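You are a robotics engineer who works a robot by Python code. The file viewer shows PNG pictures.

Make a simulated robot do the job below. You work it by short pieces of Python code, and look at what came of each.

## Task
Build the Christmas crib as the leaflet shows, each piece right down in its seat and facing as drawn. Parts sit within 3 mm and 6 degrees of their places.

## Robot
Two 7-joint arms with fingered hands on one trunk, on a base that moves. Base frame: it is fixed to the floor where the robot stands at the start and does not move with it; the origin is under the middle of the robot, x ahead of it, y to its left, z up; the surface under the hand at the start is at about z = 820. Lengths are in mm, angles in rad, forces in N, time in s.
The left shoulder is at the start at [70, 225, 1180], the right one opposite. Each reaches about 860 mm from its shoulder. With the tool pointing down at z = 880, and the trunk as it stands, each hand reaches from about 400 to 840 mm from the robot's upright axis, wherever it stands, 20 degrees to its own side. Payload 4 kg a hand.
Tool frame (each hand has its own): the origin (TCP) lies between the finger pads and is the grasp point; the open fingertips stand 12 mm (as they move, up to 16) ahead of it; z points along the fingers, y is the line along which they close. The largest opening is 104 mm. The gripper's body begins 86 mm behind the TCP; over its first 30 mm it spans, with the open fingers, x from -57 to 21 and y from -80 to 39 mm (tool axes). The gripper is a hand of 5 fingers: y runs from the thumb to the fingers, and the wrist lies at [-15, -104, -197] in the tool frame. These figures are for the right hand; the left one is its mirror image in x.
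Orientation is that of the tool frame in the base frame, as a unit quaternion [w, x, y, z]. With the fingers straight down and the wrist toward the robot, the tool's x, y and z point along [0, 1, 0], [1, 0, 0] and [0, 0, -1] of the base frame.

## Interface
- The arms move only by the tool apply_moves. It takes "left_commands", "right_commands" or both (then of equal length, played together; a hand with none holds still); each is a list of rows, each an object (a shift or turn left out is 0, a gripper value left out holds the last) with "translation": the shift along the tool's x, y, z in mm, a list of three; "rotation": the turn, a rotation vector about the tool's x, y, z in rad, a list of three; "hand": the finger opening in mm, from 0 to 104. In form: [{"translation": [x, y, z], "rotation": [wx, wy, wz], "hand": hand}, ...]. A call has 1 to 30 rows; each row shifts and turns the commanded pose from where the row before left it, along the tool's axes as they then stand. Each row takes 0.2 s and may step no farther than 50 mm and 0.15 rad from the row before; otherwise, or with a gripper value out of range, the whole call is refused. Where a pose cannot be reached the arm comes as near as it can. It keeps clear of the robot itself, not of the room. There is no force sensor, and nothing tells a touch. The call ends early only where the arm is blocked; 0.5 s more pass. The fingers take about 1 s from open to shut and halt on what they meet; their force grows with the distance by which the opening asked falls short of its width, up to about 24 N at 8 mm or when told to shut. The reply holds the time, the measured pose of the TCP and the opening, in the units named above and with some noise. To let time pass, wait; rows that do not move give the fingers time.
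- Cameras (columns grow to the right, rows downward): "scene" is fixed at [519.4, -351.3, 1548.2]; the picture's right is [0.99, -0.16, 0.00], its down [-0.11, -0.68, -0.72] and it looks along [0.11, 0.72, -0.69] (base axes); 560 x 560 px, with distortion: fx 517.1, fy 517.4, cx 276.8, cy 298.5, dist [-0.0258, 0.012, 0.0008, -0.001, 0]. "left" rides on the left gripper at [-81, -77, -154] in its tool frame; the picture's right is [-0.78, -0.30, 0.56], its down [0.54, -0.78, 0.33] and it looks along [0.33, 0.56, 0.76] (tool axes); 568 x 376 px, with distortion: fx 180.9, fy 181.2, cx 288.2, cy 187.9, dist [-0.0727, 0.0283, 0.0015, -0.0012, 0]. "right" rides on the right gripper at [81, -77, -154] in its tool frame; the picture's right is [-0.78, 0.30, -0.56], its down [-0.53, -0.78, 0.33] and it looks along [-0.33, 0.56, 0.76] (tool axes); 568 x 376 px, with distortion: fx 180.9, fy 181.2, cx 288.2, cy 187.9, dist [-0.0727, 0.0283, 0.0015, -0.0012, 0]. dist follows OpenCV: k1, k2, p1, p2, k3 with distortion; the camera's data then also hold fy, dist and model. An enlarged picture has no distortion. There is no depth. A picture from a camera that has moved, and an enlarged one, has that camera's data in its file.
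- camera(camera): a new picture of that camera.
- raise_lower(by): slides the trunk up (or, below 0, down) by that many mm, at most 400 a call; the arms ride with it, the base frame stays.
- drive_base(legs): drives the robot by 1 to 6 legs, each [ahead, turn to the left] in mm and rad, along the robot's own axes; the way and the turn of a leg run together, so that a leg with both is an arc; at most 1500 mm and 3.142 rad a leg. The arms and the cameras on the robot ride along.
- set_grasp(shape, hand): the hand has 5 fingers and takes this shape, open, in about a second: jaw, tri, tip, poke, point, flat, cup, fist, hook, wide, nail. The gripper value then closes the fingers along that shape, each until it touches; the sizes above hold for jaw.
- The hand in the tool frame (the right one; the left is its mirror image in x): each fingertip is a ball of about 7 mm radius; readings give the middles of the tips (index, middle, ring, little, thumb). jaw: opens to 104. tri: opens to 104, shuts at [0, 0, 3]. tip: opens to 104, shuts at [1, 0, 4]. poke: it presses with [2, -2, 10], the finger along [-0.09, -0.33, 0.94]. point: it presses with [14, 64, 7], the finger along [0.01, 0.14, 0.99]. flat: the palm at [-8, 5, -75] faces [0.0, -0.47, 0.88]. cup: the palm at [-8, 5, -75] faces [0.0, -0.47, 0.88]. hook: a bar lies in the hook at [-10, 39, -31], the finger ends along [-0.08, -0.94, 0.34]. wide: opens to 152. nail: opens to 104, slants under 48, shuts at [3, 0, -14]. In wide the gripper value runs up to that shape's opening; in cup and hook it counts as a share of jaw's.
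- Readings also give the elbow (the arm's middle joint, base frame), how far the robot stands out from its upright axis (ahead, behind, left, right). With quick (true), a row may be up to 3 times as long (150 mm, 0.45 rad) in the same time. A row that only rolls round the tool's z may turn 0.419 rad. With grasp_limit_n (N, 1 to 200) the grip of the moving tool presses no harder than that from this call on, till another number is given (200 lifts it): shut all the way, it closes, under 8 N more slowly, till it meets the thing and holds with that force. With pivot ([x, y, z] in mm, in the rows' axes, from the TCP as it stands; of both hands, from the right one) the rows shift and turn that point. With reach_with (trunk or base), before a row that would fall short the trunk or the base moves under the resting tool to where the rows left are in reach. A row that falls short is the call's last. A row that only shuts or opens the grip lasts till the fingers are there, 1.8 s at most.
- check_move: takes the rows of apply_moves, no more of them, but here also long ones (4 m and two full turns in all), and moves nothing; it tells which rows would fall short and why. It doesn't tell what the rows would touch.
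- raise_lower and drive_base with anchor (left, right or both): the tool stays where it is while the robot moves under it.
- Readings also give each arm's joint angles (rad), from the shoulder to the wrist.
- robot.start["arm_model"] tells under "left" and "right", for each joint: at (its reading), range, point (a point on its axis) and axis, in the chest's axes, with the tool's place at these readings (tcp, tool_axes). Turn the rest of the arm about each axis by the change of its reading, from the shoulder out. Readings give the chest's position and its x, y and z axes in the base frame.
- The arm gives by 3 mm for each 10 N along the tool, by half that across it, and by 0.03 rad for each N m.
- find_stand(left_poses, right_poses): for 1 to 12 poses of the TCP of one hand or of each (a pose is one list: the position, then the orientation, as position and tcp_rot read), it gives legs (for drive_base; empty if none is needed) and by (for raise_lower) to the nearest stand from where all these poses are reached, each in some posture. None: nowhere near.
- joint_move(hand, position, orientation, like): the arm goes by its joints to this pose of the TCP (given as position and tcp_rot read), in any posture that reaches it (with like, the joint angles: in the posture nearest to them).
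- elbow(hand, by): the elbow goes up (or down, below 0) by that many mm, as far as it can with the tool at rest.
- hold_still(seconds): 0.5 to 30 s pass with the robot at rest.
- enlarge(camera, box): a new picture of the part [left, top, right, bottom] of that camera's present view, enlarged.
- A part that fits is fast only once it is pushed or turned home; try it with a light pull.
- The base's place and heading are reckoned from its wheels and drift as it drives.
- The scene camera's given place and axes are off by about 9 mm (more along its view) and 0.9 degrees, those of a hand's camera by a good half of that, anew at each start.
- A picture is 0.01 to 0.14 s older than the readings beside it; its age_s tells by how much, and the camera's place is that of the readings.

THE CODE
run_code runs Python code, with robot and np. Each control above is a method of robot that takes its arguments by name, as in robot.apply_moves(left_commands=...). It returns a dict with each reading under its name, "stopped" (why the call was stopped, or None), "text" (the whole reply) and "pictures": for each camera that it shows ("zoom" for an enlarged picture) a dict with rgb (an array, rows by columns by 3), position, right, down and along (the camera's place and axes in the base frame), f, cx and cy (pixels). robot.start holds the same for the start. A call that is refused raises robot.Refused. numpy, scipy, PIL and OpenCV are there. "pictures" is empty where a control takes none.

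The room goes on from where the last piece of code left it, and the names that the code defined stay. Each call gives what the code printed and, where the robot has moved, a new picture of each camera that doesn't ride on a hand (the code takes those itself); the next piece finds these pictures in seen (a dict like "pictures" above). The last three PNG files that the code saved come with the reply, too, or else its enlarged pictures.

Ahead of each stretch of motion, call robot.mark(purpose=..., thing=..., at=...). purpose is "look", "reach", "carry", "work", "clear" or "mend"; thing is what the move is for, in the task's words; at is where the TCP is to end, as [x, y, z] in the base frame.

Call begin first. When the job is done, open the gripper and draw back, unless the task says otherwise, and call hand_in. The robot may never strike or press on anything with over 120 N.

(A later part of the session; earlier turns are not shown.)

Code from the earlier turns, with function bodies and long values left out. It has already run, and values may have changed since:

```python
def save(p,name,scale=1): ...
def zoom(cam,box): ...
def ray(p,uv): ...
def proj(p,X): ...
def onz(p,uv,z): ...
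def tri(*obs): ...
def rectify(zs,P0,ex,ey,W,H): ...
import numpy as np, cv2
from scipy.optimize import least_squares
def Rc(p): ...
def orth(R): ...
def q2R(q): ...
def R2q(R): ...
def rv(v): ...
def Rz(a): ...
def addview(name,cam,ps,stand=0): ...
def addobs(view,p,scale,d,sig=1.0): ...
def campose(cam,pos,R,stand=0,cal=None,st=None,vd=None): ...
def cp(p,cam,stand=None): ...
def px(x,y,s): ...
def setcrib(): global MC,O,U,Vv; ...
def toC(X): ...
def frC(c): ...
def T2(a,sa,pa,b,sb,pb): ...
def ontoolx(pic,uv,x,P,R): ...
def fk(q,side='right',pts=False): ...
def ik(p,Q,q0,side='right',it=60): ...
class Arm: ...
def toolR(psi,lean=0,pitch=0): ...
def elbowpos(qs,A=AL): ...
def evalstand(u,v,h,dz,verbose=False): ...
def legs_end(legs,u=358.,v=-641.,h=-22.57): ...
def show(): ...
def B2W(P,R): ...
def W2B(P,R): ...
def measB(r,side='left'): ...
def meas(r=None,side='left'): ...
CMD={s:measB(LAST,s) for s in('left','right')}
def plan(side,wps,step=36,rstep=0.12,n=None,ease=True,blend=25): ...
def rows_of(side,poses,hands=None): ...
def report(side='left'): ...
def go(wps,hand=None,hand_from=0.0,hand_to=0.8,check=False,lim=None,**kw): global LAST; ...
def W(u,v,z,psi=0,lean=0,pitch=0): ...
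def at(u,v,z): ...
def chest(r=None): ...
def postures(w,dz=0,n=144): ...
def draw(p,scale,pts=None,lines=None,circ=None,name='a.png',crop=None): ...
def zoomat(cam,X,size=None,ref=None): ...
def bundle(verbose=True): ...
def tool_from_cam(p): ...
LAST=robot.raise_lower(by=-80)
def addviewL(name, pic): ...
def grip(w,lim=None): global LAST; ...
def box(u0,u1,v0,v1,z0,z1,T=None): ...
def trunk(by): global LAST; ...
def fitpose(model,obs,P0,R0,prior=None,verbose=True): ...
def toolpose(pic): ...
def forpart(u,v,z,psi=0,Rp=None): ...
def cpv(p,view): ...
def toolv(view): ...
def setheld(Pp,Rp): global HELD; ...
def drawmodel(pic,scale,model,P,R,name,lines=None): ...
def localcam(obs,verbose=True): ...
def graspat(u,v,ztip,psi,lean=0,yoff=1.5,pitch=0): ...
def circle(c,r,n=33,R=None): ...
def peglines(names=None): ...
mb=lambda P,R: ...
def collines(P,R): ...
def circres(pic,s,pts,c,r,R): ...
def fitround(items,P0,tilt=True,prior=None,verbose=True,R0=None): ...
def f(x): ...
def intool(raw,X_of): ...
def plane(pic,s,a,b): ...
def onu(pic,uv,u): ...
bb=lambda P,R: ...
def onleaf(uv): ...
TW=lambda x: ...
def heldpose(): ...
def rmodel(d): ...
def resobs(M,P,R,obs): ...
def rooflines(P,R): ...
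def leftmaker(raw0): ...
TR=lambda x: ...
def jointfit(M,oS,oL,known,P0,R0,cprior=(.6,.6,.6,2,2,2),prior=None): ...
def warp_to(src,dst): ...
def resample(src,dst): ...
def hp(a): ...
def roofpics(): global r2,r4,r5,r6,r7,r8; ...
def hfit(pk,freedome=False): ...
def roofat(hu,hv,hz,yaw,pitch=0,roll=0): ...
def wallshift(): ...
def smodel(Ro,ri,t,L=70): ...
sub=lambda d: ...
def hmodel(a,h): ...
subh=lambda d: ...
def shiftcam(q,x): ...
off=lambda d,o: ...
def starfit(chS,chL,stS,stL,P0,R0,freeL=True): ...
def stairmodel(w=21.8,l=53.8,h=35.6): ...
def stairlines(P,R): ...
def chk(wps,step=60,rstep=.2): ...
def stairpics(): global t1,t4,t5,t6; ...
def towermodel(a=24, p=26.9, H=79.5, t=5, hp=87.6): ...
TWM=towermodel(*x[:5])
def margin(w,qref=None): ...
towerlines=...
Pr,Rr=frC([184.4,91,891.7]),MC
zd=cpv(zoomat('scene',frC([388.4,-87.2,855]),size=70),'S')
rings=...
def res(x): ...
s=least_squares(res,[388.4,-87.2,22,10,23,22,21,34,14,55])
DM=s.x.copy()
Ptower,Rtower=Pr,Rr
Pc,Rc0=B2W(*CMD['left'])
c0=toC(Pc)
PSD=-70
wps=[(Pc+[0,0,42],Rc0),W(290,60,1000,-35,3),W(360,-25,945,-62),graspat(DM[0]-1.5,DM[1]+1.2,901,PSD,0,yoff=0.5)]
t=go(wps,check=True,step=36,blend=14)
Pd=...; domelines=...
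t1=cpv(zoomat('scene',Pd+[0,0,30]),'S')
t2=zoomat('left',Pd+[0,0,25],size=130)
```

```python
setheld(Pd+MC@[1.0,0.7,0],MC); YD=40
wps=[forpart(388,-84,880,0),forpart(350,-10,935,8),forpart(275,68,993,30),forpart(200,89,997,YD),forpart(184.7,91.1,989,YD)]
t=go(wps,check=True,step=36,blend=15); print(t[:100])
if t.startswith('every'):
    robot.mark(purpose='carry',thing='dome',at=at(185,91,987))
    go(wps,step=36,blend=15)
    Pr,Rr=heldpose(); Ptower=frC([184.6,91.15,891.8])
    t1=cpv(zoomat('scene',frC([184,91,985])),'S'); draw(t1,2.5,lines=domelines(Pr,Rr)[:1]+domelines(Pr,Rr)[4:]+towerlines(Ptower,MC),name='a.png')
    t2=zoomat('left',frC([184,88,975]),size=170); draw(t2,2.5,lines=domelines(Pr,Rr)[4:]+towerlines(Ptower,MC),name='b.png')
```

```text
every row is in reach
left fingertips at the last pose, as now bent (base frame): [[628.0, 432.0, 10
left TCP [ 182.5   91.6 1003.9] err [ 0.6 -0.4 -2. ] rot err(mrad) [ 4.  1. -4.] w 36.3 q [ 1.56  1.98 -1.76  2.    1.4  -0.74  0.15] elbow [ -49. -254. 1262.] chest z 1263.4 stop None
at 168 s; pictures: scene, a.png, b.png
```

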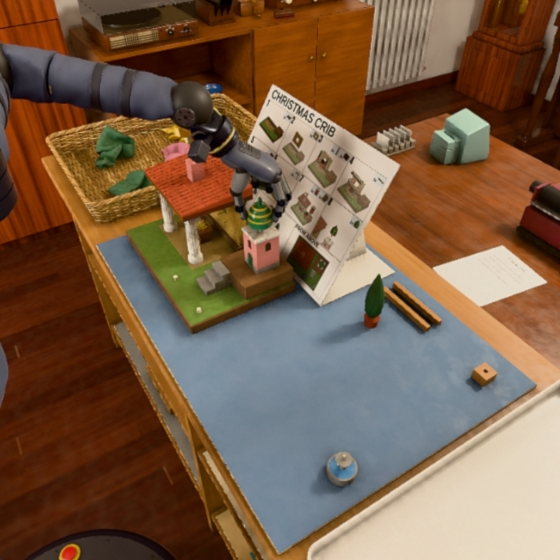

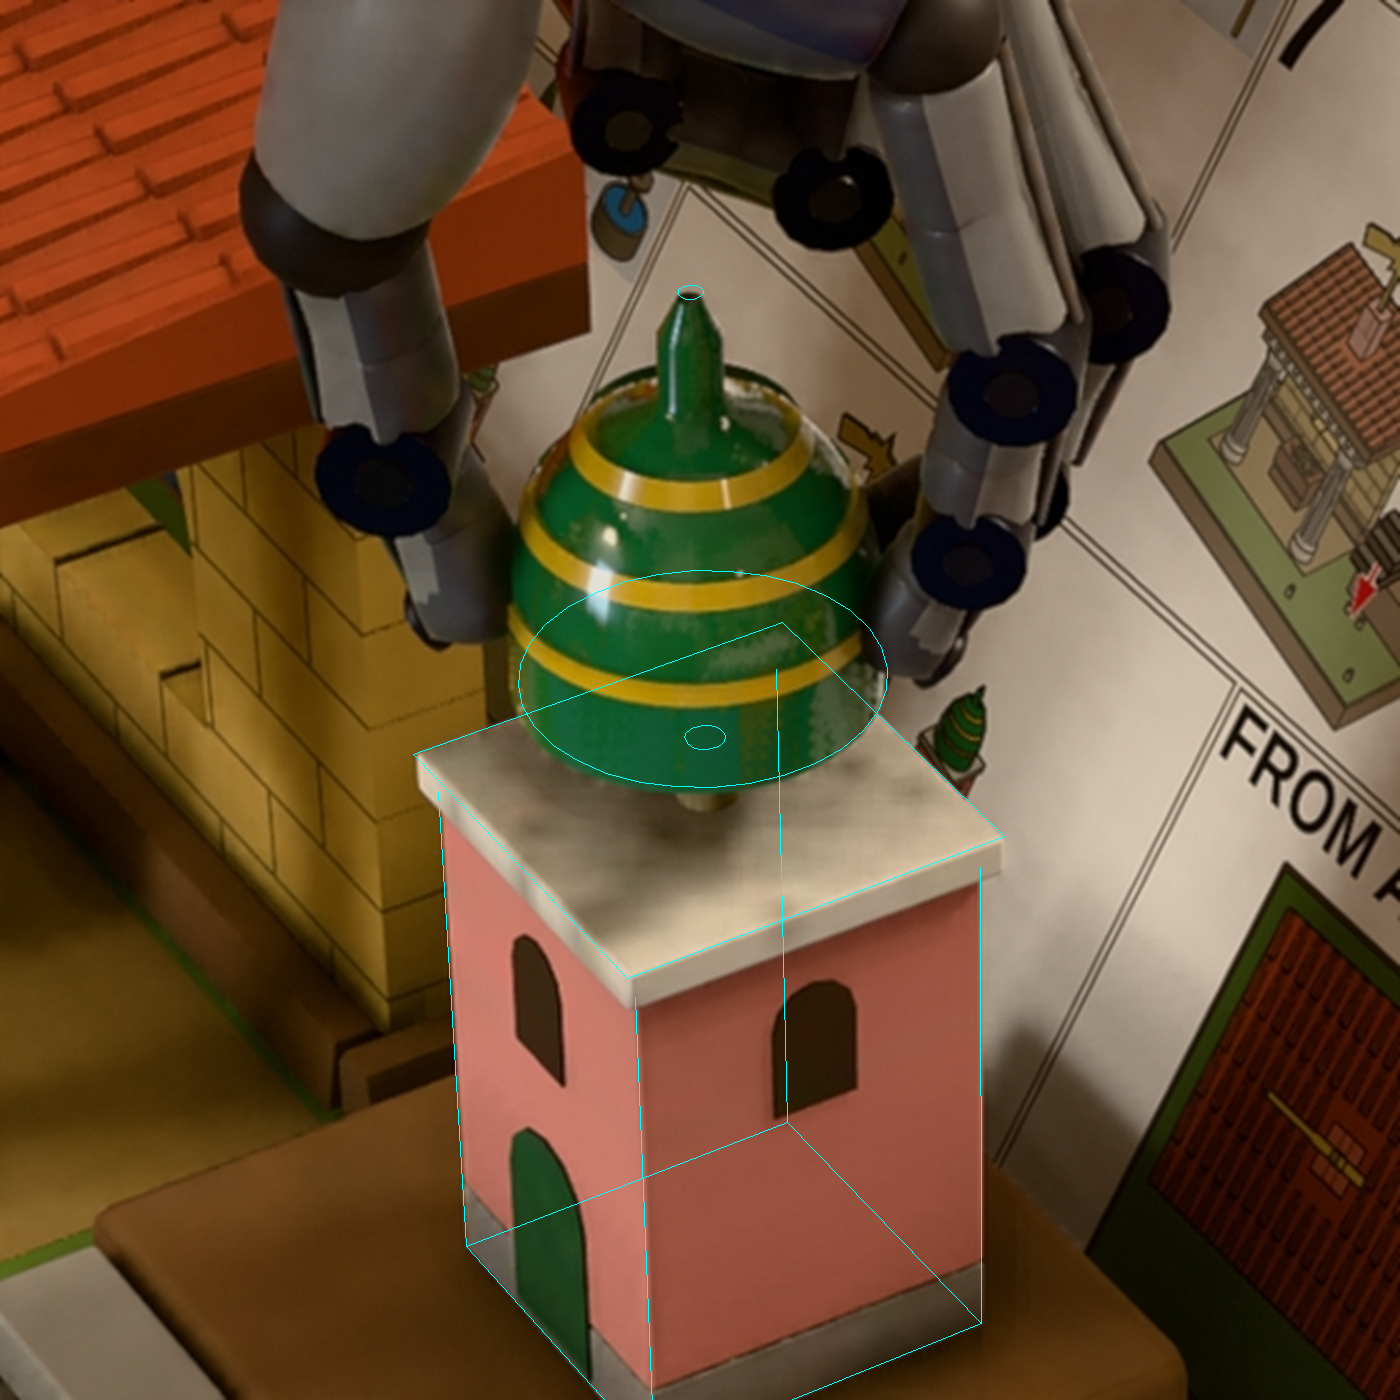

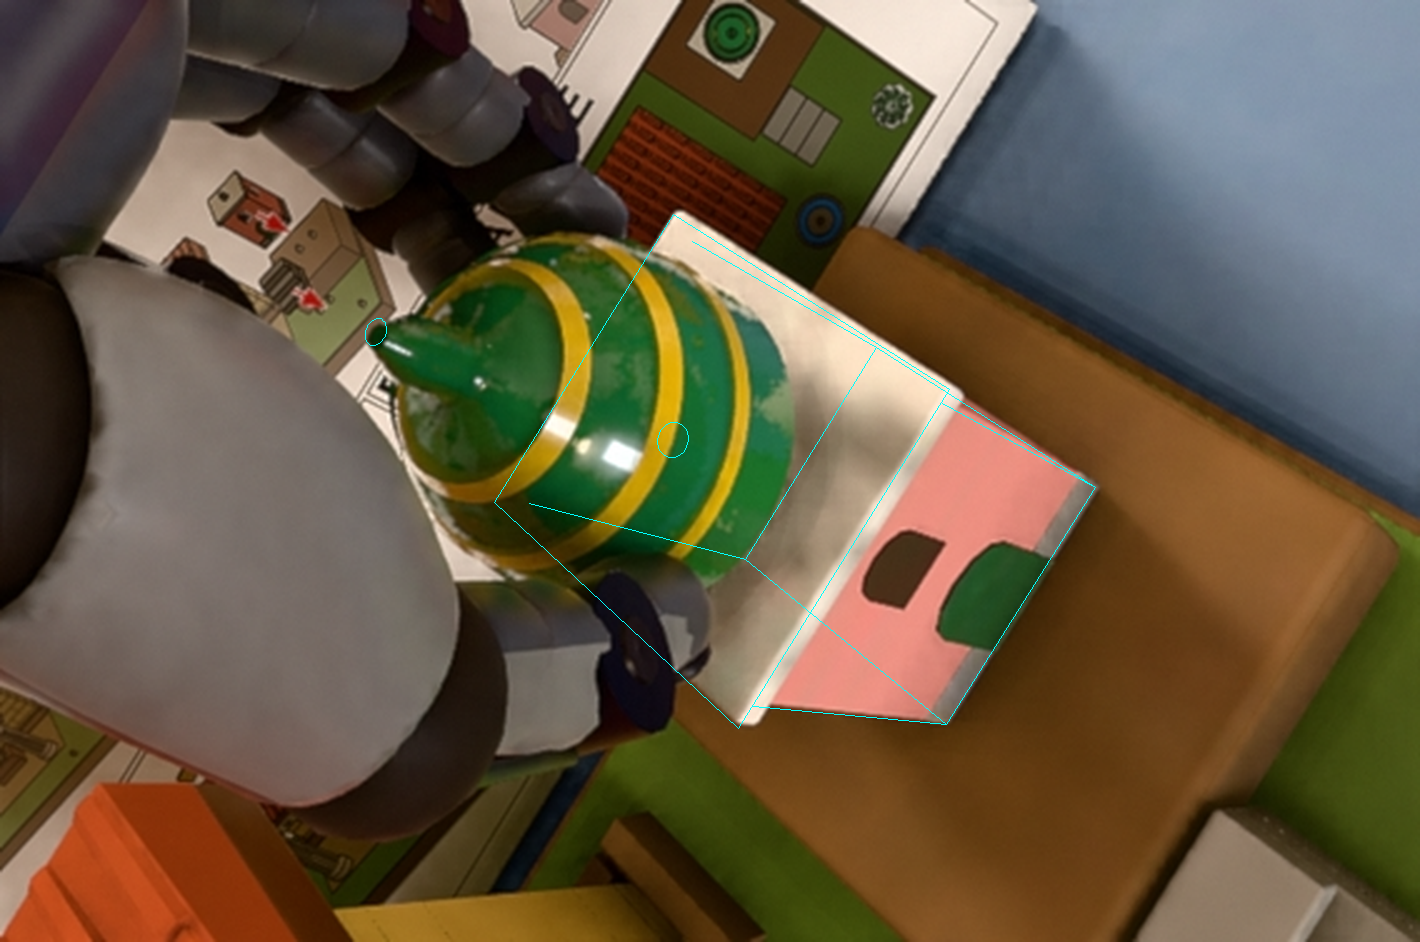

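```python
from scipy.ndimage import map_coordinates, gaussian_filter, gaussian_filter1d
def snap(pic,P,R,h,r,score,span=70,reach=1.3,minstep=25,n=25,center=0):
    """edge points (pixels, scale 1 picks) where score falls going outward, on the arc facing the camera"""
    c=P+R@[0,0,h]; d=R.T@(pic['position']-c); a0=np.arctan2(d[1],d[0])+np.radians(center); dist=(c-pic['position'])@pic['along']; k=pic['f']/dist
    S_=gaussian_filter(score(np.asarray(pic['rgb']).astype(float)),0.7); out=[]
    for a in a0+np.radians(np.linspace(-span,span,n)):
        X=lambda a:c+R@[r*np.cos(a),r*np.sin(a),0]
        p=proj(pic,X(a))[0]; t=proj(pic,X(a+.01))[0]-p; nn=np.array([t[1],-t[0]])/np.linalg.norm(t)
        if nn@(p-proj(pic,c)[0])<0: nn=-nn
        s_=np.linspace(-reach*k,reach*k,61); v=map_coordinates(S_,[p[1]+nn[1]*s_,p[0]+nn[0]*s_],order=1,mode='nearest')
        g=-np.gradient(gaussian_filter1d(v,1.0),s_); i=g.argmax()
        if 3<i<57 and g[i]*2.5>minstep:
            lo=max(i-6,0); hi=min(i+7,61); w=np.clip(g[lo:hi]-g[i]*.5,0,None); out.append(p+nn*(s_[lo:hi]@w/w.sum())+.5)
    return out
yel=lambda a:a[...,0]-a[...,2]
def domeobs(pic,P,R,span=70,reach=1.3): return [(pic,1,DM[3+2*i],DM[4+2*i],snap(pic,P,R,DM[3+2*i],DM[4+2*i],yel,span,reach)) for i in range(3)]
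# check of the method on the dome as it stood on the mat
ob=domeobs(zd,Pd,MC); _=fitround(ob+[(zd,2.5,DM[9],0,[(672,465)])],Pd,prior=[30,30,.1,60,60],verbose=False); print(toC(_[0]),[np.round(np.mean(circres(zd,1,o[4],Pd+[0,0,o[2]],o[3],MC)),2) for o in ob])
def towercam(oS,oL):
    mk=leftmaker(oL[0][0])
    def res(x):
        P=Ptower+MC@x[:3]; R=MC@Rz(x[3]/1000); return np.r_[resobs(TWM,P,R,oS+[(mk(a,x[4:]),b,d) for a,b,d in oL]),x[2]*2,x[4:]/np.array([.6,.6,.6,2,2,2])*.2]
    s=least_squares(res,np.zeros(10)); x=s.x; print('tower',np.round(toC(Ptower+MC@x[:3]),2),np.round(x[3:],1),np.round(s.fun,1)); return Ptower+MC@x[:3],(lambda raw:mk(raw,x[4:]))
toS=[(t1,2.5,dict(tFR=(633,978),tBR=(1004,837),tFL=(415,754),uFR=(633,1010),uBR=(1003,872),uFL=(418,788),bFL=(466,1246),bBR=(984,1323)))]
toL=[(t2,2.5,dict(tBR=(677,208),tFR=(953,386),tFL=(741,726),uFR=(964,397),uFL=(760,723),bFR=(1098,484),bFL=(948,723)))]
Pt_,lc=towercam(toS,toL); t2c=lc(t2)
Pq,Rq=Pr+MC@[0,0,-0.8],Rr
for it in range(3):
    ob=domeobs(t1,Pq,Rq,60,2 if it==0 else 1)+domeobs(t2c,Pq,Rq,60,2 if it==0 else 1)
    Pq,Rq=fitround(ob+[(t1,2.5,DM[9],0,[(689,297)]),(t2c,2.5,DM[9],0,[(378,333)])],Pq,R0=Rq,verbose=it==2)
draw(t1,2.5,lines=domelines(Pq,Rq),name='a.png',crop=(450,250,950,850)); draw(t2c,2.5,lines=domelines(Pq,Rq),name='b.png',crop=(330,180,900,700))
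```

```text
[388.37198042 -87.43570372 831.80343026] [np.float64(-0.18), np.float64(0.04), np.float64(0.01)]
tower [184.73  91.3  891.79] [-0.2 -0.1  0.2  0.  -0.8  0.2  1.7] [-0.4  0.   0.3 -0.  -0.   0.1 -0.3  0.1  0.4 -0.4 -0.1 -0.2  0.3  0.1
 -0.1  0.2 -0.1  0.4 -0.  -0.  -0.  -0.2  0.3 -0.5 -0.3  0.4 -0.   0.1
  0.2 -0.2 -0.  -0.   0.1  0.  -0.1  0.   0.2]
fit [182.8  91.6 987.5] tilt deg [ 0.36  0.87 40.  ] res [ 0.1  0.2  0.1  0.1  0.1 -0.  -0.  -0.  -0.1 -0.1 -0.1 -0.2 -0.2 -0.2
 -0.2 -0.3 -0.2 -0.2 -0.1 -0.2 -0.2 -0.2 -0.1 -0.1 -0.4  0.4  0.3  0.3
  0.3  0.2  0.1  0.   0.2  0.1  0.2  0.   0.1  0.1  0.1  0.1  0.1  0.1
  0.  -0.   0.1  0.1  0.1  0.1  0.1  0.1  0.3  0.3  0.3  0.3  0.3  0.2
  0.1 -0.   0.1  0.2  0.1  0.1  0.1 -0.   0.1  0.1  0.1  0.1  0.1  0.1
  0.1  0.   0.   0.   0.  -0.1 -0.1 -0.1 -0.1 -0.1 -0.1  0.  -0.1 -0.1
  0.   0.1 -0.   0.1  0.1  0.2  0.2  0.2  0.2 -0.   0.   0.   0.   0.
  0.1 -0.  -0.  -0.1  0.  -0.  -0.1 -0.1 -0.  -0.  -0.1 -0.1  0.  -0.
  0.  -0.1  0.1  0.2  0.3 -0.1 -0.1 -0.  -0.  -0.  -0.  -0.1 -0.1 -0.1
 -0.   0.  -0.2 -0.2 -0.3 -0.2 -0.3 -0.4 -0.3 -0.2 -0.3 -0.3 -0.2 -0.1
 -0.   0.2  0.2  0.4  0.5]
at 168 s; pictures: a.png, b.png
```

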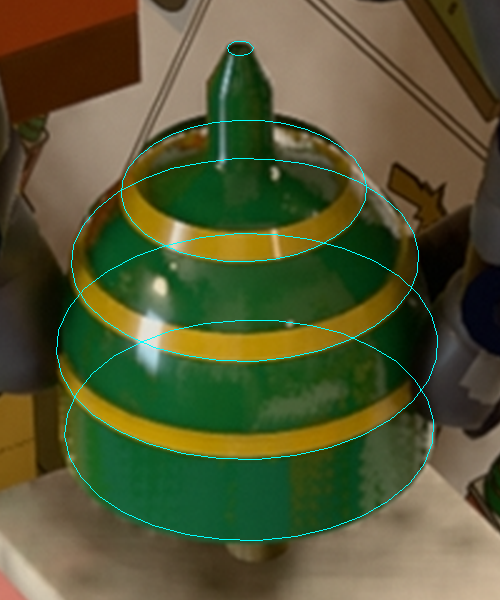

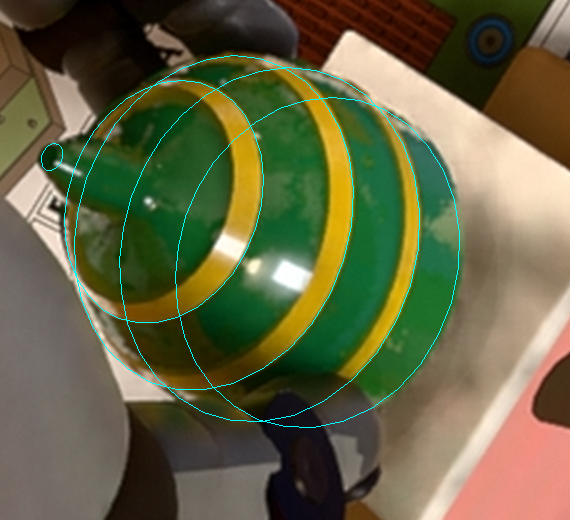

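```python
obM=domeobs(zd,Pd,MC,80); obS=domeobs(t1,Pq,Rq,65,1); obL=domeobs(t2c,Pq,Rq,65,1)
def axres(pic,s,pt,c): return (proj(pic,c)[0]-np.array(px(*pt,s)))*((c-pic['position'])@pic['along'])/pic['f']
def res(x):
    D_=x[:10]; P0=frC([D_[0],D_[1],831.8]); P=Pq+MC@x[10:13]; R=rv(MC@np.r_[x[13:15],0]/1000)@Rq; out=[circres(zd,2.5,rings['base'],P0,D_[2],MC)*.7,2*axres(zd,2.5,(672,465),P0+[0,0,D_[9]])]
    for i in range(3):
        h,r=D_[3+2*i],D_[4+2*i]; out+=[circres(zd,1,obM[i][4],P0+[0,0,h],r,MC)]+[circres(o[i][0],1,o[i][4],P+R@[0,0,h],r,R) for o in (obS,obL)]
    out+=[2*axres(t1,2.5,(689,297),P+R@[0,0,D_[9]]),2*axres(t2c,2.5,(378,333),P+R@[0,0,D_[9]])]
    return np.concatenate(out)
s=least_squares(res,np.r_[DM,np.zeros(5)],loss='soft_l1',f_scale=.2); x=s.x; print(np.round(x,2),np.std(s.fun))
DM=x[:10].copy(); Pq=Pq+MC@x[10:13]; Rq=rv(MC@np.r_[x[13:15],0]/1000)@Rq; print(np.round(toC(Pq),2),np.round(np.degrees(MC.T@Rq[:,2]),2))
```

```text
[ 3.8886e+02 -8.7640e+01  2.2740e+01  1.2660e+01  2.3190e+01  2.5010e+01
  2.0990e+01  3.4750e+01  1.4560e+01  5.5190e+01  4.4000e-01 -2.4000e-01
 -1.1000e-01 -8.0500e+00 -1.2840e+01] 0.13775313671577452
[183.26  91.36 987.38] [ 0.19  0.42 57.29]
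at 168 s; pictures: none, as the robot has not moved
```

```python
import inspect
print(DM); print(toS); print(toL); print(Pq,Rq); print(B2W(*CMD['left']))
```

```text
[388.85833876 -87.63715191  22.7386758   12.65943835  23.18620874
  25.00821407  20.98785486  34.7523171   14.55725345  55.19433388]
[({'position': array([ 519.59764934, -337.88414212, 1545.73743544]), 'right': array([ 0.98825797, -0.15272427, -0.00463437]), 'down': array([-0.10913117, -0.6842946 , -0.72099326]), 'along': array([ 0.1069419 ,  0.71303309, -0.69292658]), 'f': 3093.8, 'cx': 378.2, 'cy': 727.1, 'age_s': 0.059, 'rgb': array([[[166,  65,  23],
        [167,  65,  24],
        [163,  61,  23],
        ...,
        [158, 140, 122],
        [120, 102,  84],
        [ 71,  54,  37]],

       [[164,  63,  22],
        [166,  64,  24],
        [163,  62,  23],
        ...,
        [167, 150, 131],
        [162, 144, 125],
        [131, 114,  95]],

       [[164,  63,  23],
        [163,  62,  23],
        [162,  62,  22],
        ...,
        [146, 129, 110],
        [168, 151, 131],
        [170, 153, 132]],

       ...,

       [[ 66,  54,  33],
        [ 62,  50,  30],
        [ 61,  49,  30],
        ...,
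        [ 38,   9,   0],
        [ 41,  11,   3],
        [ 38,   9,   1]],

       [[ 66,  53,  33],
        [ 62,  49,  30],
        [ 60,  49,  29],
        ...,
        [ 41,  12,   3],
        [ 39,  11,   4],
        [ 30,   5,   0]],

       [[ 65,  53,  33],
        [ 62,  50,  30],
        [ 59,  49,  28],
        ...,
        [ 39,   9,   1],
        [ 35,   8,   2],
        [ 26,   3,   0]]], shape=(560, 560, 3), dtype=uint8), 'raw': {'position': array([ 519.4, -351.3, 1548.2]), 'right': array([ 0.9875, -0.1579,  0.    ]), 'down': array([-0.1088, -0.6801, -0.725 ]), 'along': array([ 0.1145,  0.7159, -0.6888]), 'f': 3093.8, 'cx': 378.2, 'cy': 727.1, 'age_s': 0.059, 'rgb': array([[[166,  65,  23],
        [167,  65,  24],
        [163,  61,  23],
        ...,
        [158, 140, 122],
        [120, 102,  84],
        [ 71,  54,  37]],

       [[164,  63,  22],
        [166,  64,  24],
        [163,  62,  23],
        ...,
        [167, 150, 131],
        [162, 144, 125],
        [131, 114,  95]],

       [[164,  63,  23],
        [163,  62,  23],
        [162,  62,  22],
        ...,
        [146, 129, 110],
        [168, 151, 131],
        [170, 153, 132]],

       ...,

       [[ 66,  54,  33],
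        [ 62,  50,  30],
        [ 61,  49,  30],
        ...,
        [ 38,   9,   0],
        [ 41,  11,   3],
        [ 38,   9,   1]],

       [[ 66,  53,  33],
        [ 62,  49,  30],
        [ 60,  49,  29],
        ...,
        [ 41,  12,   3],
        [ 39,  11,   4],
        [ 30,   5,   0]],

       [[ 65,  53,  33],
        [ 62,  50,  30],
        [ 59,  49,  28],
        ...,
        [ 39,   9,   1],
        [ 35,   8,   2],
        [ 26,   3,   0]]], shape=(560, 560, 3), dtype=uint8)}}, 2.5, {'tFR': (633, 978), 'tBR': (1004, 837), 'tFL': (415, 754), 'uFR': (633, 1010), 'uBR': (1003, 872), 'uFL': (418, 788), 'bFL': (466, 1246), 'bBR': (984, 1323)})]
[({'position': array([ 518.75492587,  369.57926659, 1159.98366411]), 'right': array([-0.38490774, -0.73386547, -0.55972092]), 'down': array([-0.70403601,  0.62560027, -0.33609165]), 'along': array([ 0.59680761,  0.2646994 , -0.75746611]), 'f': 585.9, 'cx': 225.3, 'cy': 55.9, 'age_s': 0.02, 'rgb': array([[[ 68,  60,  70],
        [ 67,  59,  69],
        [ 67,  59,  69],
        ...,
        [134, 153, 171],
        [135, 153, 172],
        [134, 152, 171]],

       [[ 66,  58,  68],
        [ 66,  58,  69],
        [ 65,  57,  68],
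        ...,
        [133, 152, 170],
        [133, 152, 170],
        [133, 152, 170]],

       [[ 64,  56,  67],
        [ 64,  56,  66],
        [ 62,  55,  65],
        ...,
        [133, 153, 171],
        [132, 151, 170],
        [131, 150, 169]],

       ...,

       [[199, 126, 100],
        [173,  85,  53],
        [173,  70,  31],
        ...,
        [ 78,  64,  41],
        [ 74,  61,  37],
        [ 78,  65,  40]],

       [[158,  68,  35],
        [156,  59,  22],
        [164,  59,  18],
        ...,
        [ 81,  67,  43],
        [ 78,  65,  40],
        [ 77,  64,  40]],

       [[156,  58,  20],
        [157,  57,  16],
        [161,  56,  13],
        ...,
        [ 89,  76,  52],
        [ 80,  68,  43],
        [ 78,  66,  42]]], shape=(377, 568, 3), dtype=uint8), 'raw': {'position': array([ 516.8,  372.9, 1157.4]), 'right': array([-0.3873, -0.733 , -0.5591]), 'down': array([-0.7055,  0.6261, -0.3321]), 'along': array([ 0.5935,  0.2659, -0.7597]), 'f': 585.9, 'cx': 225.3, 'cy': 55.9, 'age_s': 0.02, 'rgb': array([[[ 68,  60,  70],
        [ 67,  59,  69],
        [ 67,  59,  69],
        ...,
        [134, 153, 171],
        [135, 153, 172],
        [134, 152, 171]],

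       [[ 66,  58,  68],
        [ 66,  58,  69],
        [ 65,  57,  68],
        ...,
        [133, 152, 170],
        [133, 152, 170],
        [133, 152, 170]],

       [[ 64,  56,  67],
        [ 64,  56,  66],
        [ 62,  55,  65],
        ...,
        [133, 153, 171],
        [132, 151, 170],
        [131, 150, 169]],

       ...,

       [[199, 126, 100],
        [173,  85,  53],
        [173,  70,  31],
        ...,
        [ 78,  64,  41],
        [ 74,  61,  37],
        [ 78,  65,  40]],

       [[158,  68,  35],
        [156,  59,  22],
        [164,  59,  18],
        ...,
        [ 81,  67,  43],
        [ 78,  65,  40],
        [ 77,  64,  40]],

       [[156,  58,  20],
        [157,  57,  16],
        [161,  56,  13],
        ...,
        [ 89,  76,  52],
        [ 80,  68,  43],
        [ 78,  66,  42]]], shape=(377, 568, 3), dtype=uint8)}}, 2.5, {'tBR': (677, 208), 'tFR': (953, 386), 'tFL': (741, 726), 'uFR': (964, 397), 'uFL': (760, 723), 'bFR': (1098, 484), 'bFL': (948, 723)})]
[606.5765081  441.07606116 987.3776273 ] [[ 8.90055587e-01  4.55780393e-01  8.07992251e-03]
 [-4.55794262e-01  8.90085148e-01 -1.39828684e-04]
 [-7.25555020e-03 -3.55832701e-03  9.99967347e-01]]
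(array([ 606.65357826,  442.51410777, 1005.9       ]), array([[ 0.12380696,  0.99230632,  0.        ],
       [ 0.99230632, -0.12380696,  0.        ],
       [ 0.        ,  0.        , -1.        ]]))
at 168 s; pictures: none, as the robot has not moved
```

```python
setheld(Pq,Rq)
robot.mark(purpose='carry',thing='dome',at=[float(x) for x in np.round(forpart(184.73,91.3,970.5,YD)[0])])
go([forpart(184.73,91.3,983.3,YD)],n=3,ease=False,blend=.5)
t1=cpv(zoomat('scene',frC([184,91,985])),'S')
t2=zoomat('left',frC([184,91,985]),170)
P,R=heldpose(); print(toC(P))
draw(t1,2.5,lines=domelines(P,R)+towerlines(Pt_,MC),name='a.png')
draw(t2,2.5,lines=domelines(P,R)+towerlines(Pt_,MC),name='b.png')
save(t2,'c.png',2.5)
```

```text
left TCP [184.6  91.1 999.8] err [ 1.2 -0.7 -2. ] rot err(mrad) [-6.  6. -4.] w 36.3 q [ 1.55  1.97 -1.78  2.    1.38 -0.73  0.16] elbow [ -46. -251. 1261.] chest z 1263.4 stop None
[184.73  91.3  983.3 ]
at 169 s; pictures: scene, a.png, b.png, c.png
```

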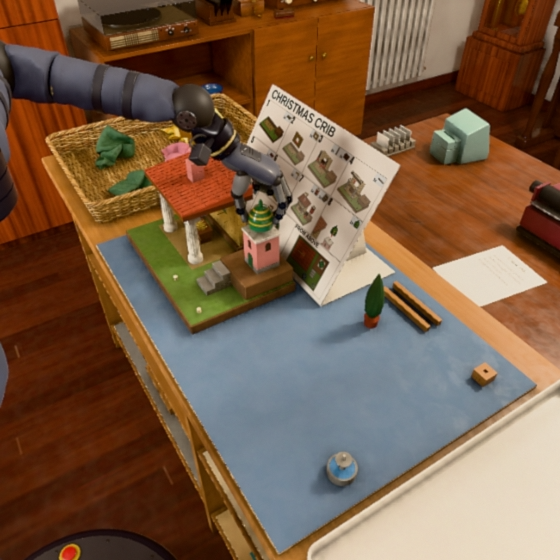

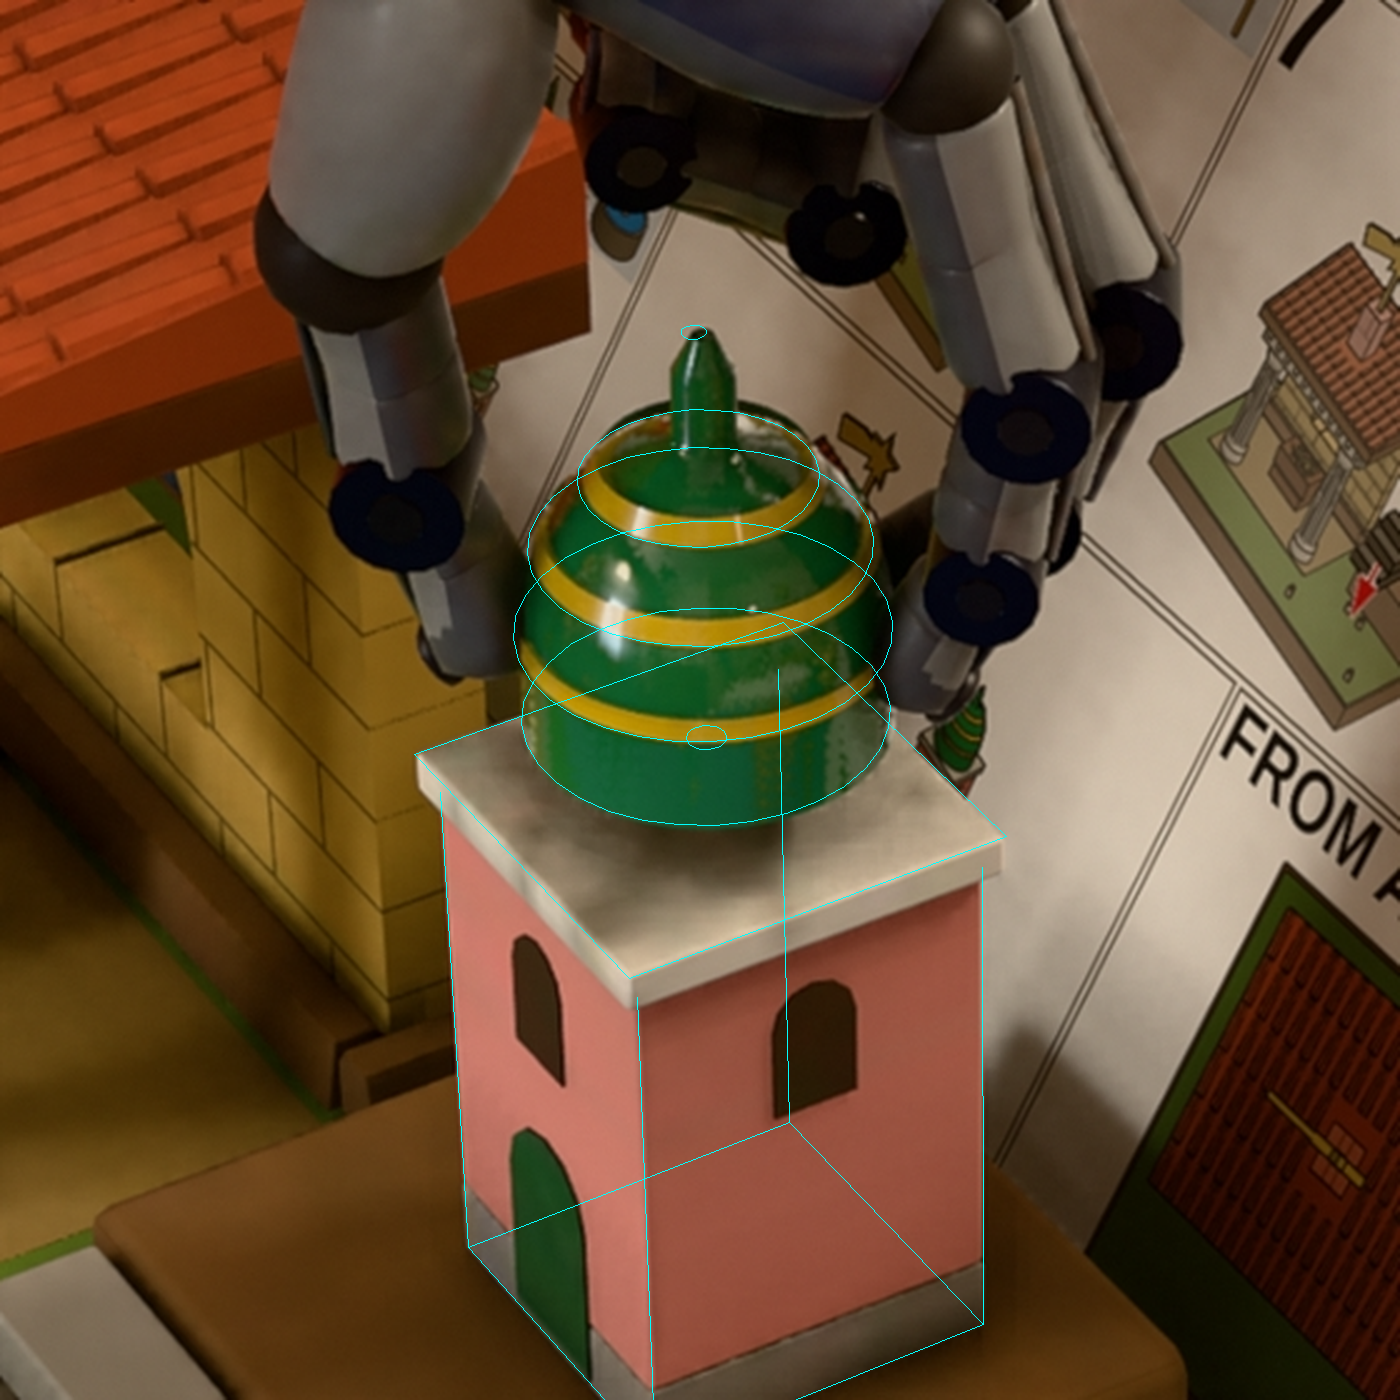

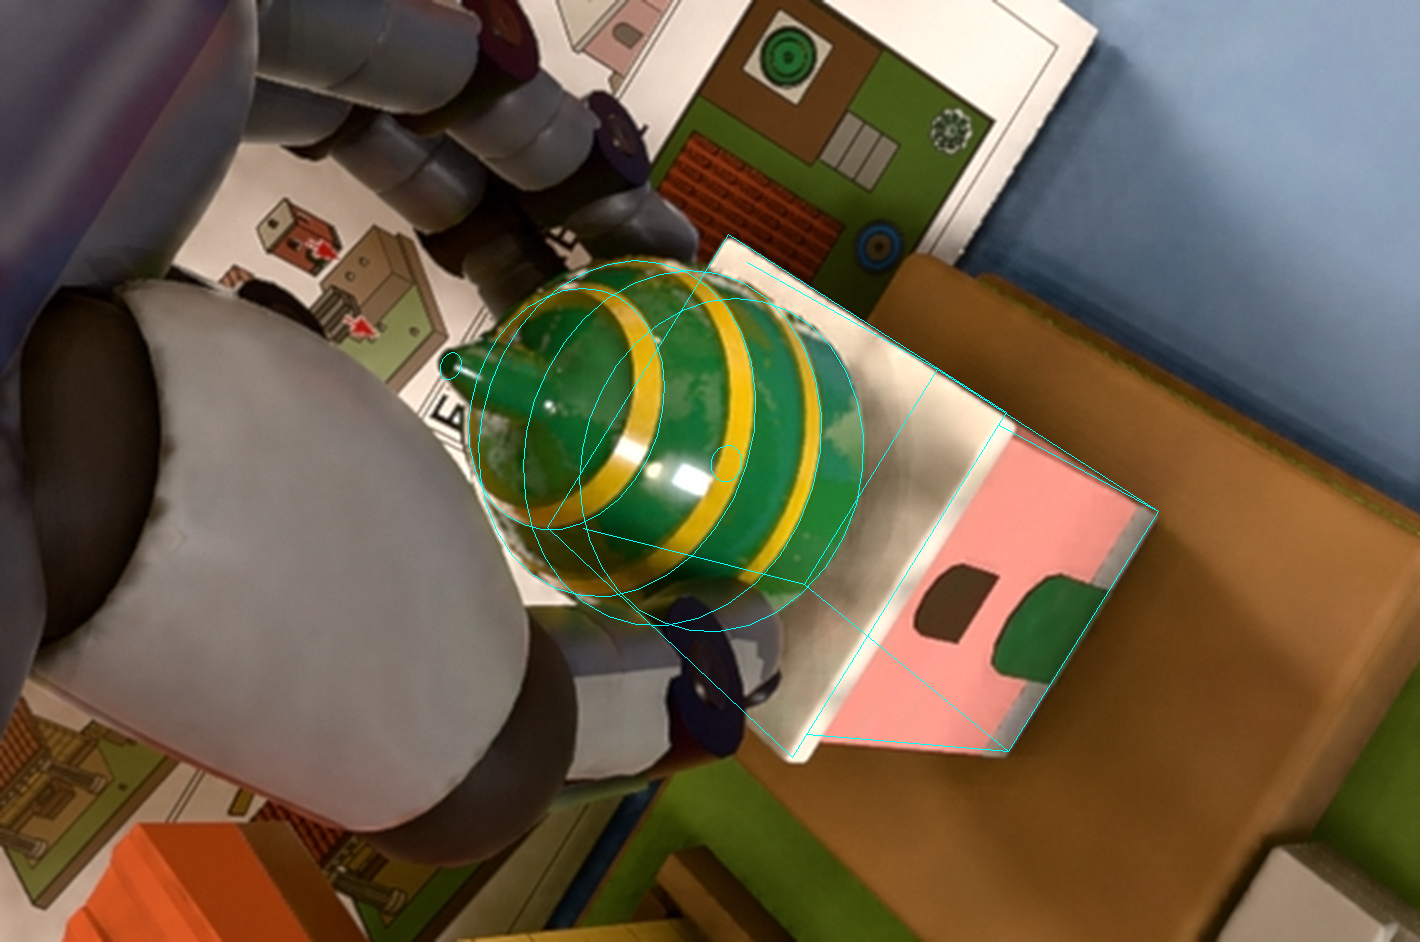

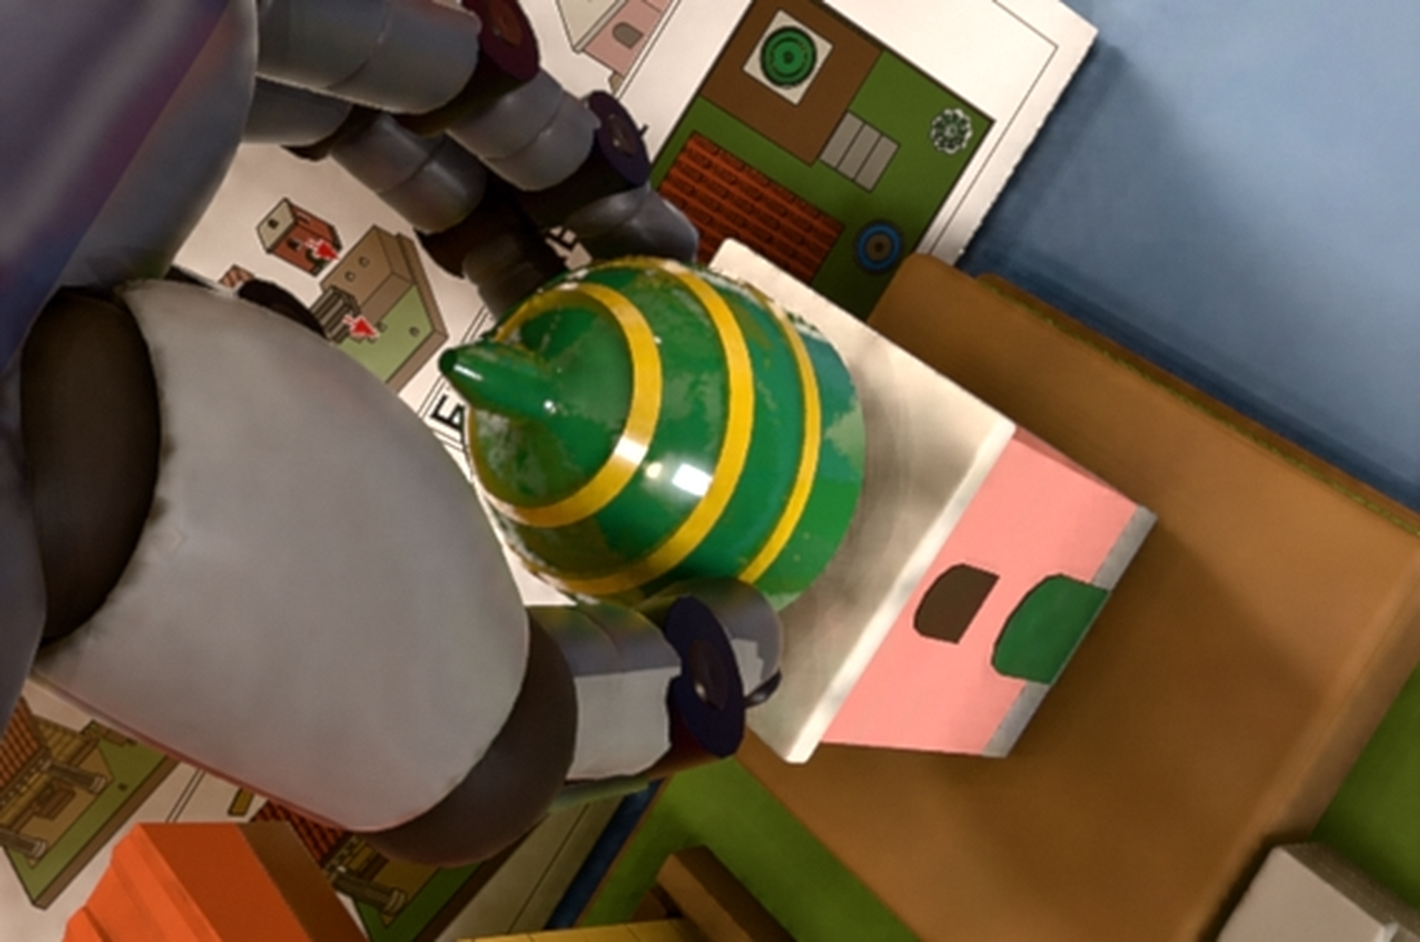

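```python
toL=[(t2,2.5,{'tBR':(727,238),'tFR':(1006,418),'tFL':(787,760),'uFR':(1016,429),'uFL':(804,761),'bFR':(1157,517),'bFL':(1005,756)})]
Pt2,lc=towercam(toS,toL)
t2c=lc(t2)
P,R=heldpose()
for _ in range(2):
    items=domeobs(t1,P,R)+domeobs(t2c,P,R)+[(t1,2.5,DM[9],0,[(703,333)]),(t2c,2.5,DM[9],0,[(449,360)])]
    P,R=fitround(items,P,R0=R)
Pq,Rq=P,R; print(toC(Pq),toC(Pt2))
draw(t1,2.5,lines=domelines(P,R)+towerlines(Pt2,MC),name='a.png')
draw(t2c,2.5,lines=domelines(P,R)+towerlines(Pt2,MC),name='b.png')
```

```text
tower [184.69  91.34 891.76] [-2.6 -0.  -0.5  0.1 -1.  -2.1  2.3] [-0.5  0.   0.3  0.   0.   0.  -0.4  0.1  0.4 -0.3 -0.1 -0.2  0.4  0.1
 -0.1  0.2  0.   0.1 -0.3  0.   0.1  0.2  0.2 -0.4  0.2  0.2 -0.2 -0.1
 -0.1  0.  -0.1 -0.  -0.2  0.  -0.1 -0.2  0.2]
fit [185.6  91.1 983.4] tilt deg [-0.88  0.29 40.  ] res [-0.1 -0.1 -0.1 -0.1 -0.1 -0.  -0.1 -0.  -0.1 -0.1 -0.1 -0.1 -0.1 -0.1
 -0.1 -0.1 -0.1 -0.1 -0.  -0.1 -0.   0.1 -0.  -0.   0.1  0.   0.  -0.
  0.   0.1 -0.   0.  -0.  -0.   0.  -0.   0.  -0.  -0.   0.   0.   0.
 -0.   0.1  0.1  0.1  0.1  0.1  0.1  0.1  0.1  0.1  0.1  0.1  0.1  0.1
  0.   0.  -0.1 -0.  -0.1 -0.   0.  -0.  -0.  -0.   0.1  0.1  0.   0.1
  0.1  0.1  0.1  0.  -0.   0.   0.  -0.  -0.1 -0.1 -0.1 -0.  -0.1  0.1
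  0.1  0.   0.  -0.1  0.1  0.1  0.2  0.2  0.   0.   0.1  0.   0.1  0.
  0.  -0.  -0.1  0.1 -0.1 -0.1 -0.  -0.1  0.1 -0.1  0.1  0.   0.   0.
  0.1  0.1  0.1  0.2  0.1  0.1  0.1  0.   0.1  0.1  0.   0.   0.1  0.1
 -0.  -0.1 -0.1 -0.   0.  -0.1 -0.  -0.1 -0.   0.   0.1  0.1 -0.1  0.
 -0.1  0.2]
fit [185.4  91.  983.4] tilt deg [-0.9   0.56 40.  ] res [-0.1 -0.2 -0.1 -0.  -0.1 -0.  -0.  -0.1 -0.  -0.1  0.  -0.1 -0.1 -0.
 -0.1 -0.  -0.1 -0.1  0.  -0.   0.   0.   0.1 -0.7  0.   0.   0.1  0.
  0.   0.1 -0.1 -0.1  0.  -0.1 -0.1  0.   0.   0.   0.   0.  -0.   0.1
 -0.   0.   0.1  0.1  0.1  0.1  0.1  0.1  0.1  0.1  0.1  0.1  0.1 -0.
 -0.1 -0.   0.  -0.  -0.1 -0.   0.1  0.   0.   0.1  0.   0.1  0.1  0.1
  0.1  0.1  0.1 -0.  -0.  -0.  -0.1 -0.1 -0.  -0.1 -0.1 -0.  -0.1  0.1
 -0.  -0.   0.1  0.   0.1  0.2  0.1  0.1  0.1  0.   0.   0.1  0.   0.
  0.  -0.  -0.  -0.   0.  -0.  -0.1 -0.1  0.1 -0.   0.  -0.1 -0.   0.
  0.1  0.1  0.1  0.2  0.   0.1  0.1  0.1  0.1  0.1  0.1  0.   0.   0.1
  0.  -0.  -0.  -0.2 -0.   0.  -0.1 -0.1 -0.1 -0.   0.   0.1  0.2 -0.
  0.  -0.1  0.1]
[185.41770552  91.03898515 983.41765653] [184.6931962   91.34375727 891.76188111]
at 169 s; pictures: a.png, b.png
```

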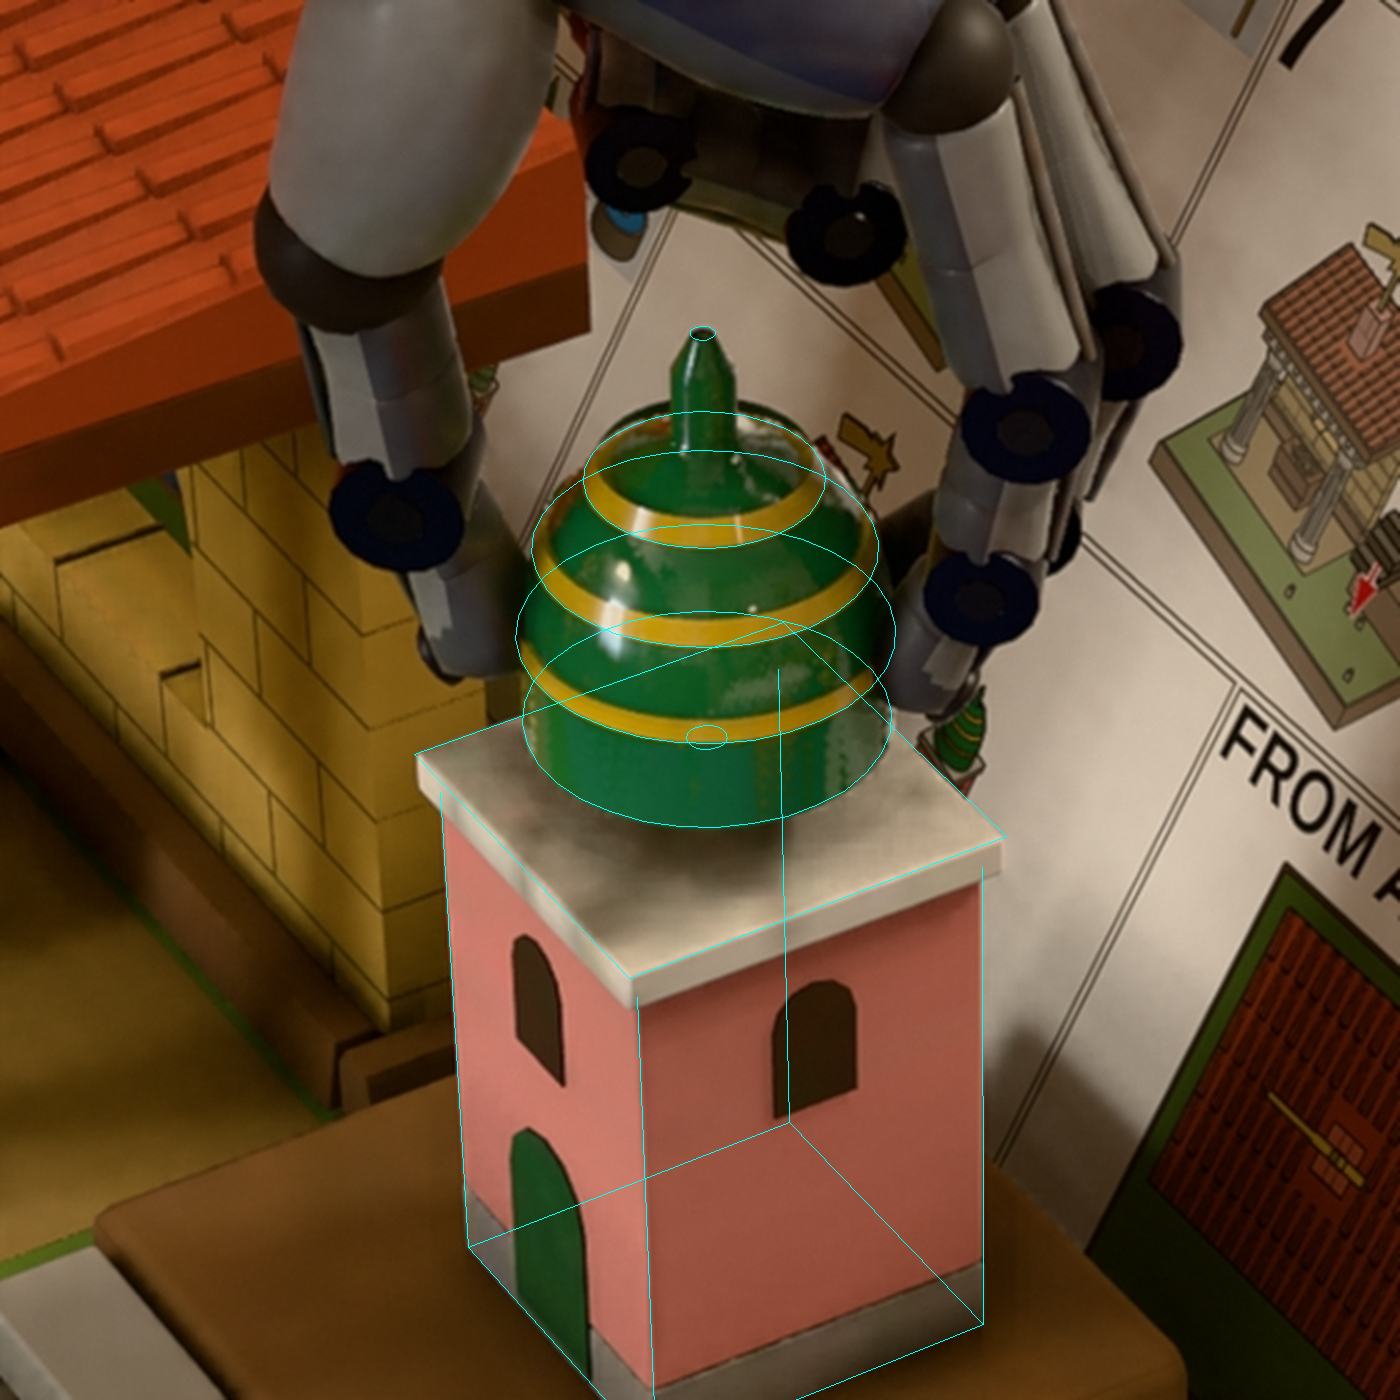

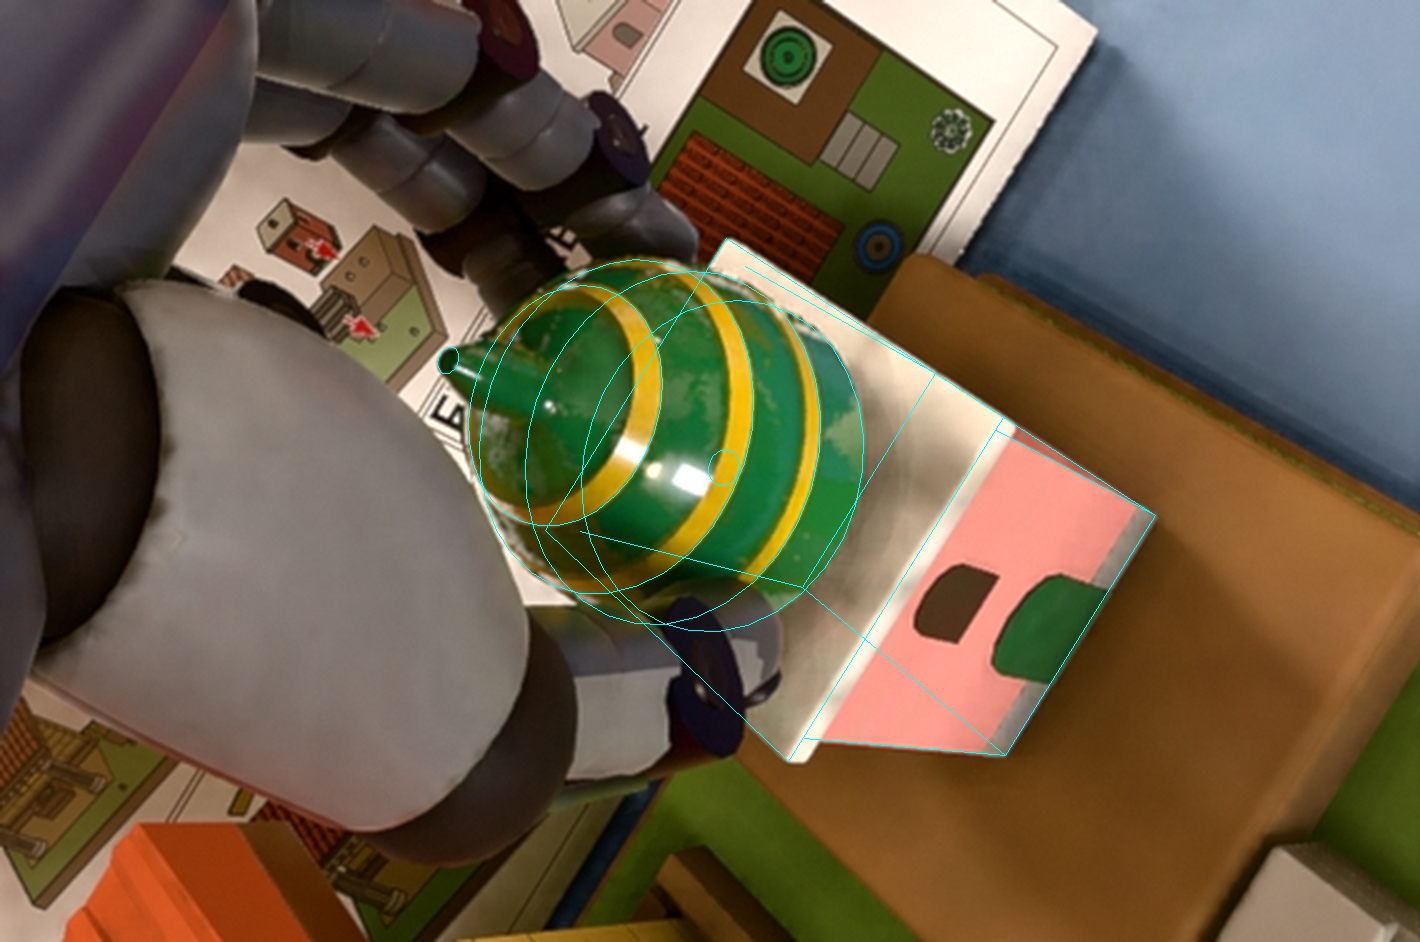

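```python
setheld(Pq,Rq)
go([forpart(184.75,91.3,981.8,YD),forpart(184.75,91.3,976.8,YD)],n=4,ease=False,blend=.5)
t1=cpv(zoomat('scene',frC([184,91,985])),'S')
t2=zoomat('left',frC([184,91,985]),170)
P,R=heldpose(); print(toC(P))
draw(t1,2.5,lines=domelines(P,R)+towerlines(Pt2,MC),name='a.png')
draw(t2,2.5,lines=domelines(P,R)+towerlines(Pt2,MC),name='b.png')
```

```text
left TCP [184.6  91.3 993.3] err [ 1.9 -0.4 -1.9] rot err(mrad) [-5. -3. -2.] w 36.3 q [ 1.55  1.98 -1.8   2.    1.36 -0.68  0.16] elbow [ -45. -252. 1262.] chest z 1263.4 stop None
[184.75  91.3  976.8 ]
at 170 s; pictures: scene, a.png, b.png
```

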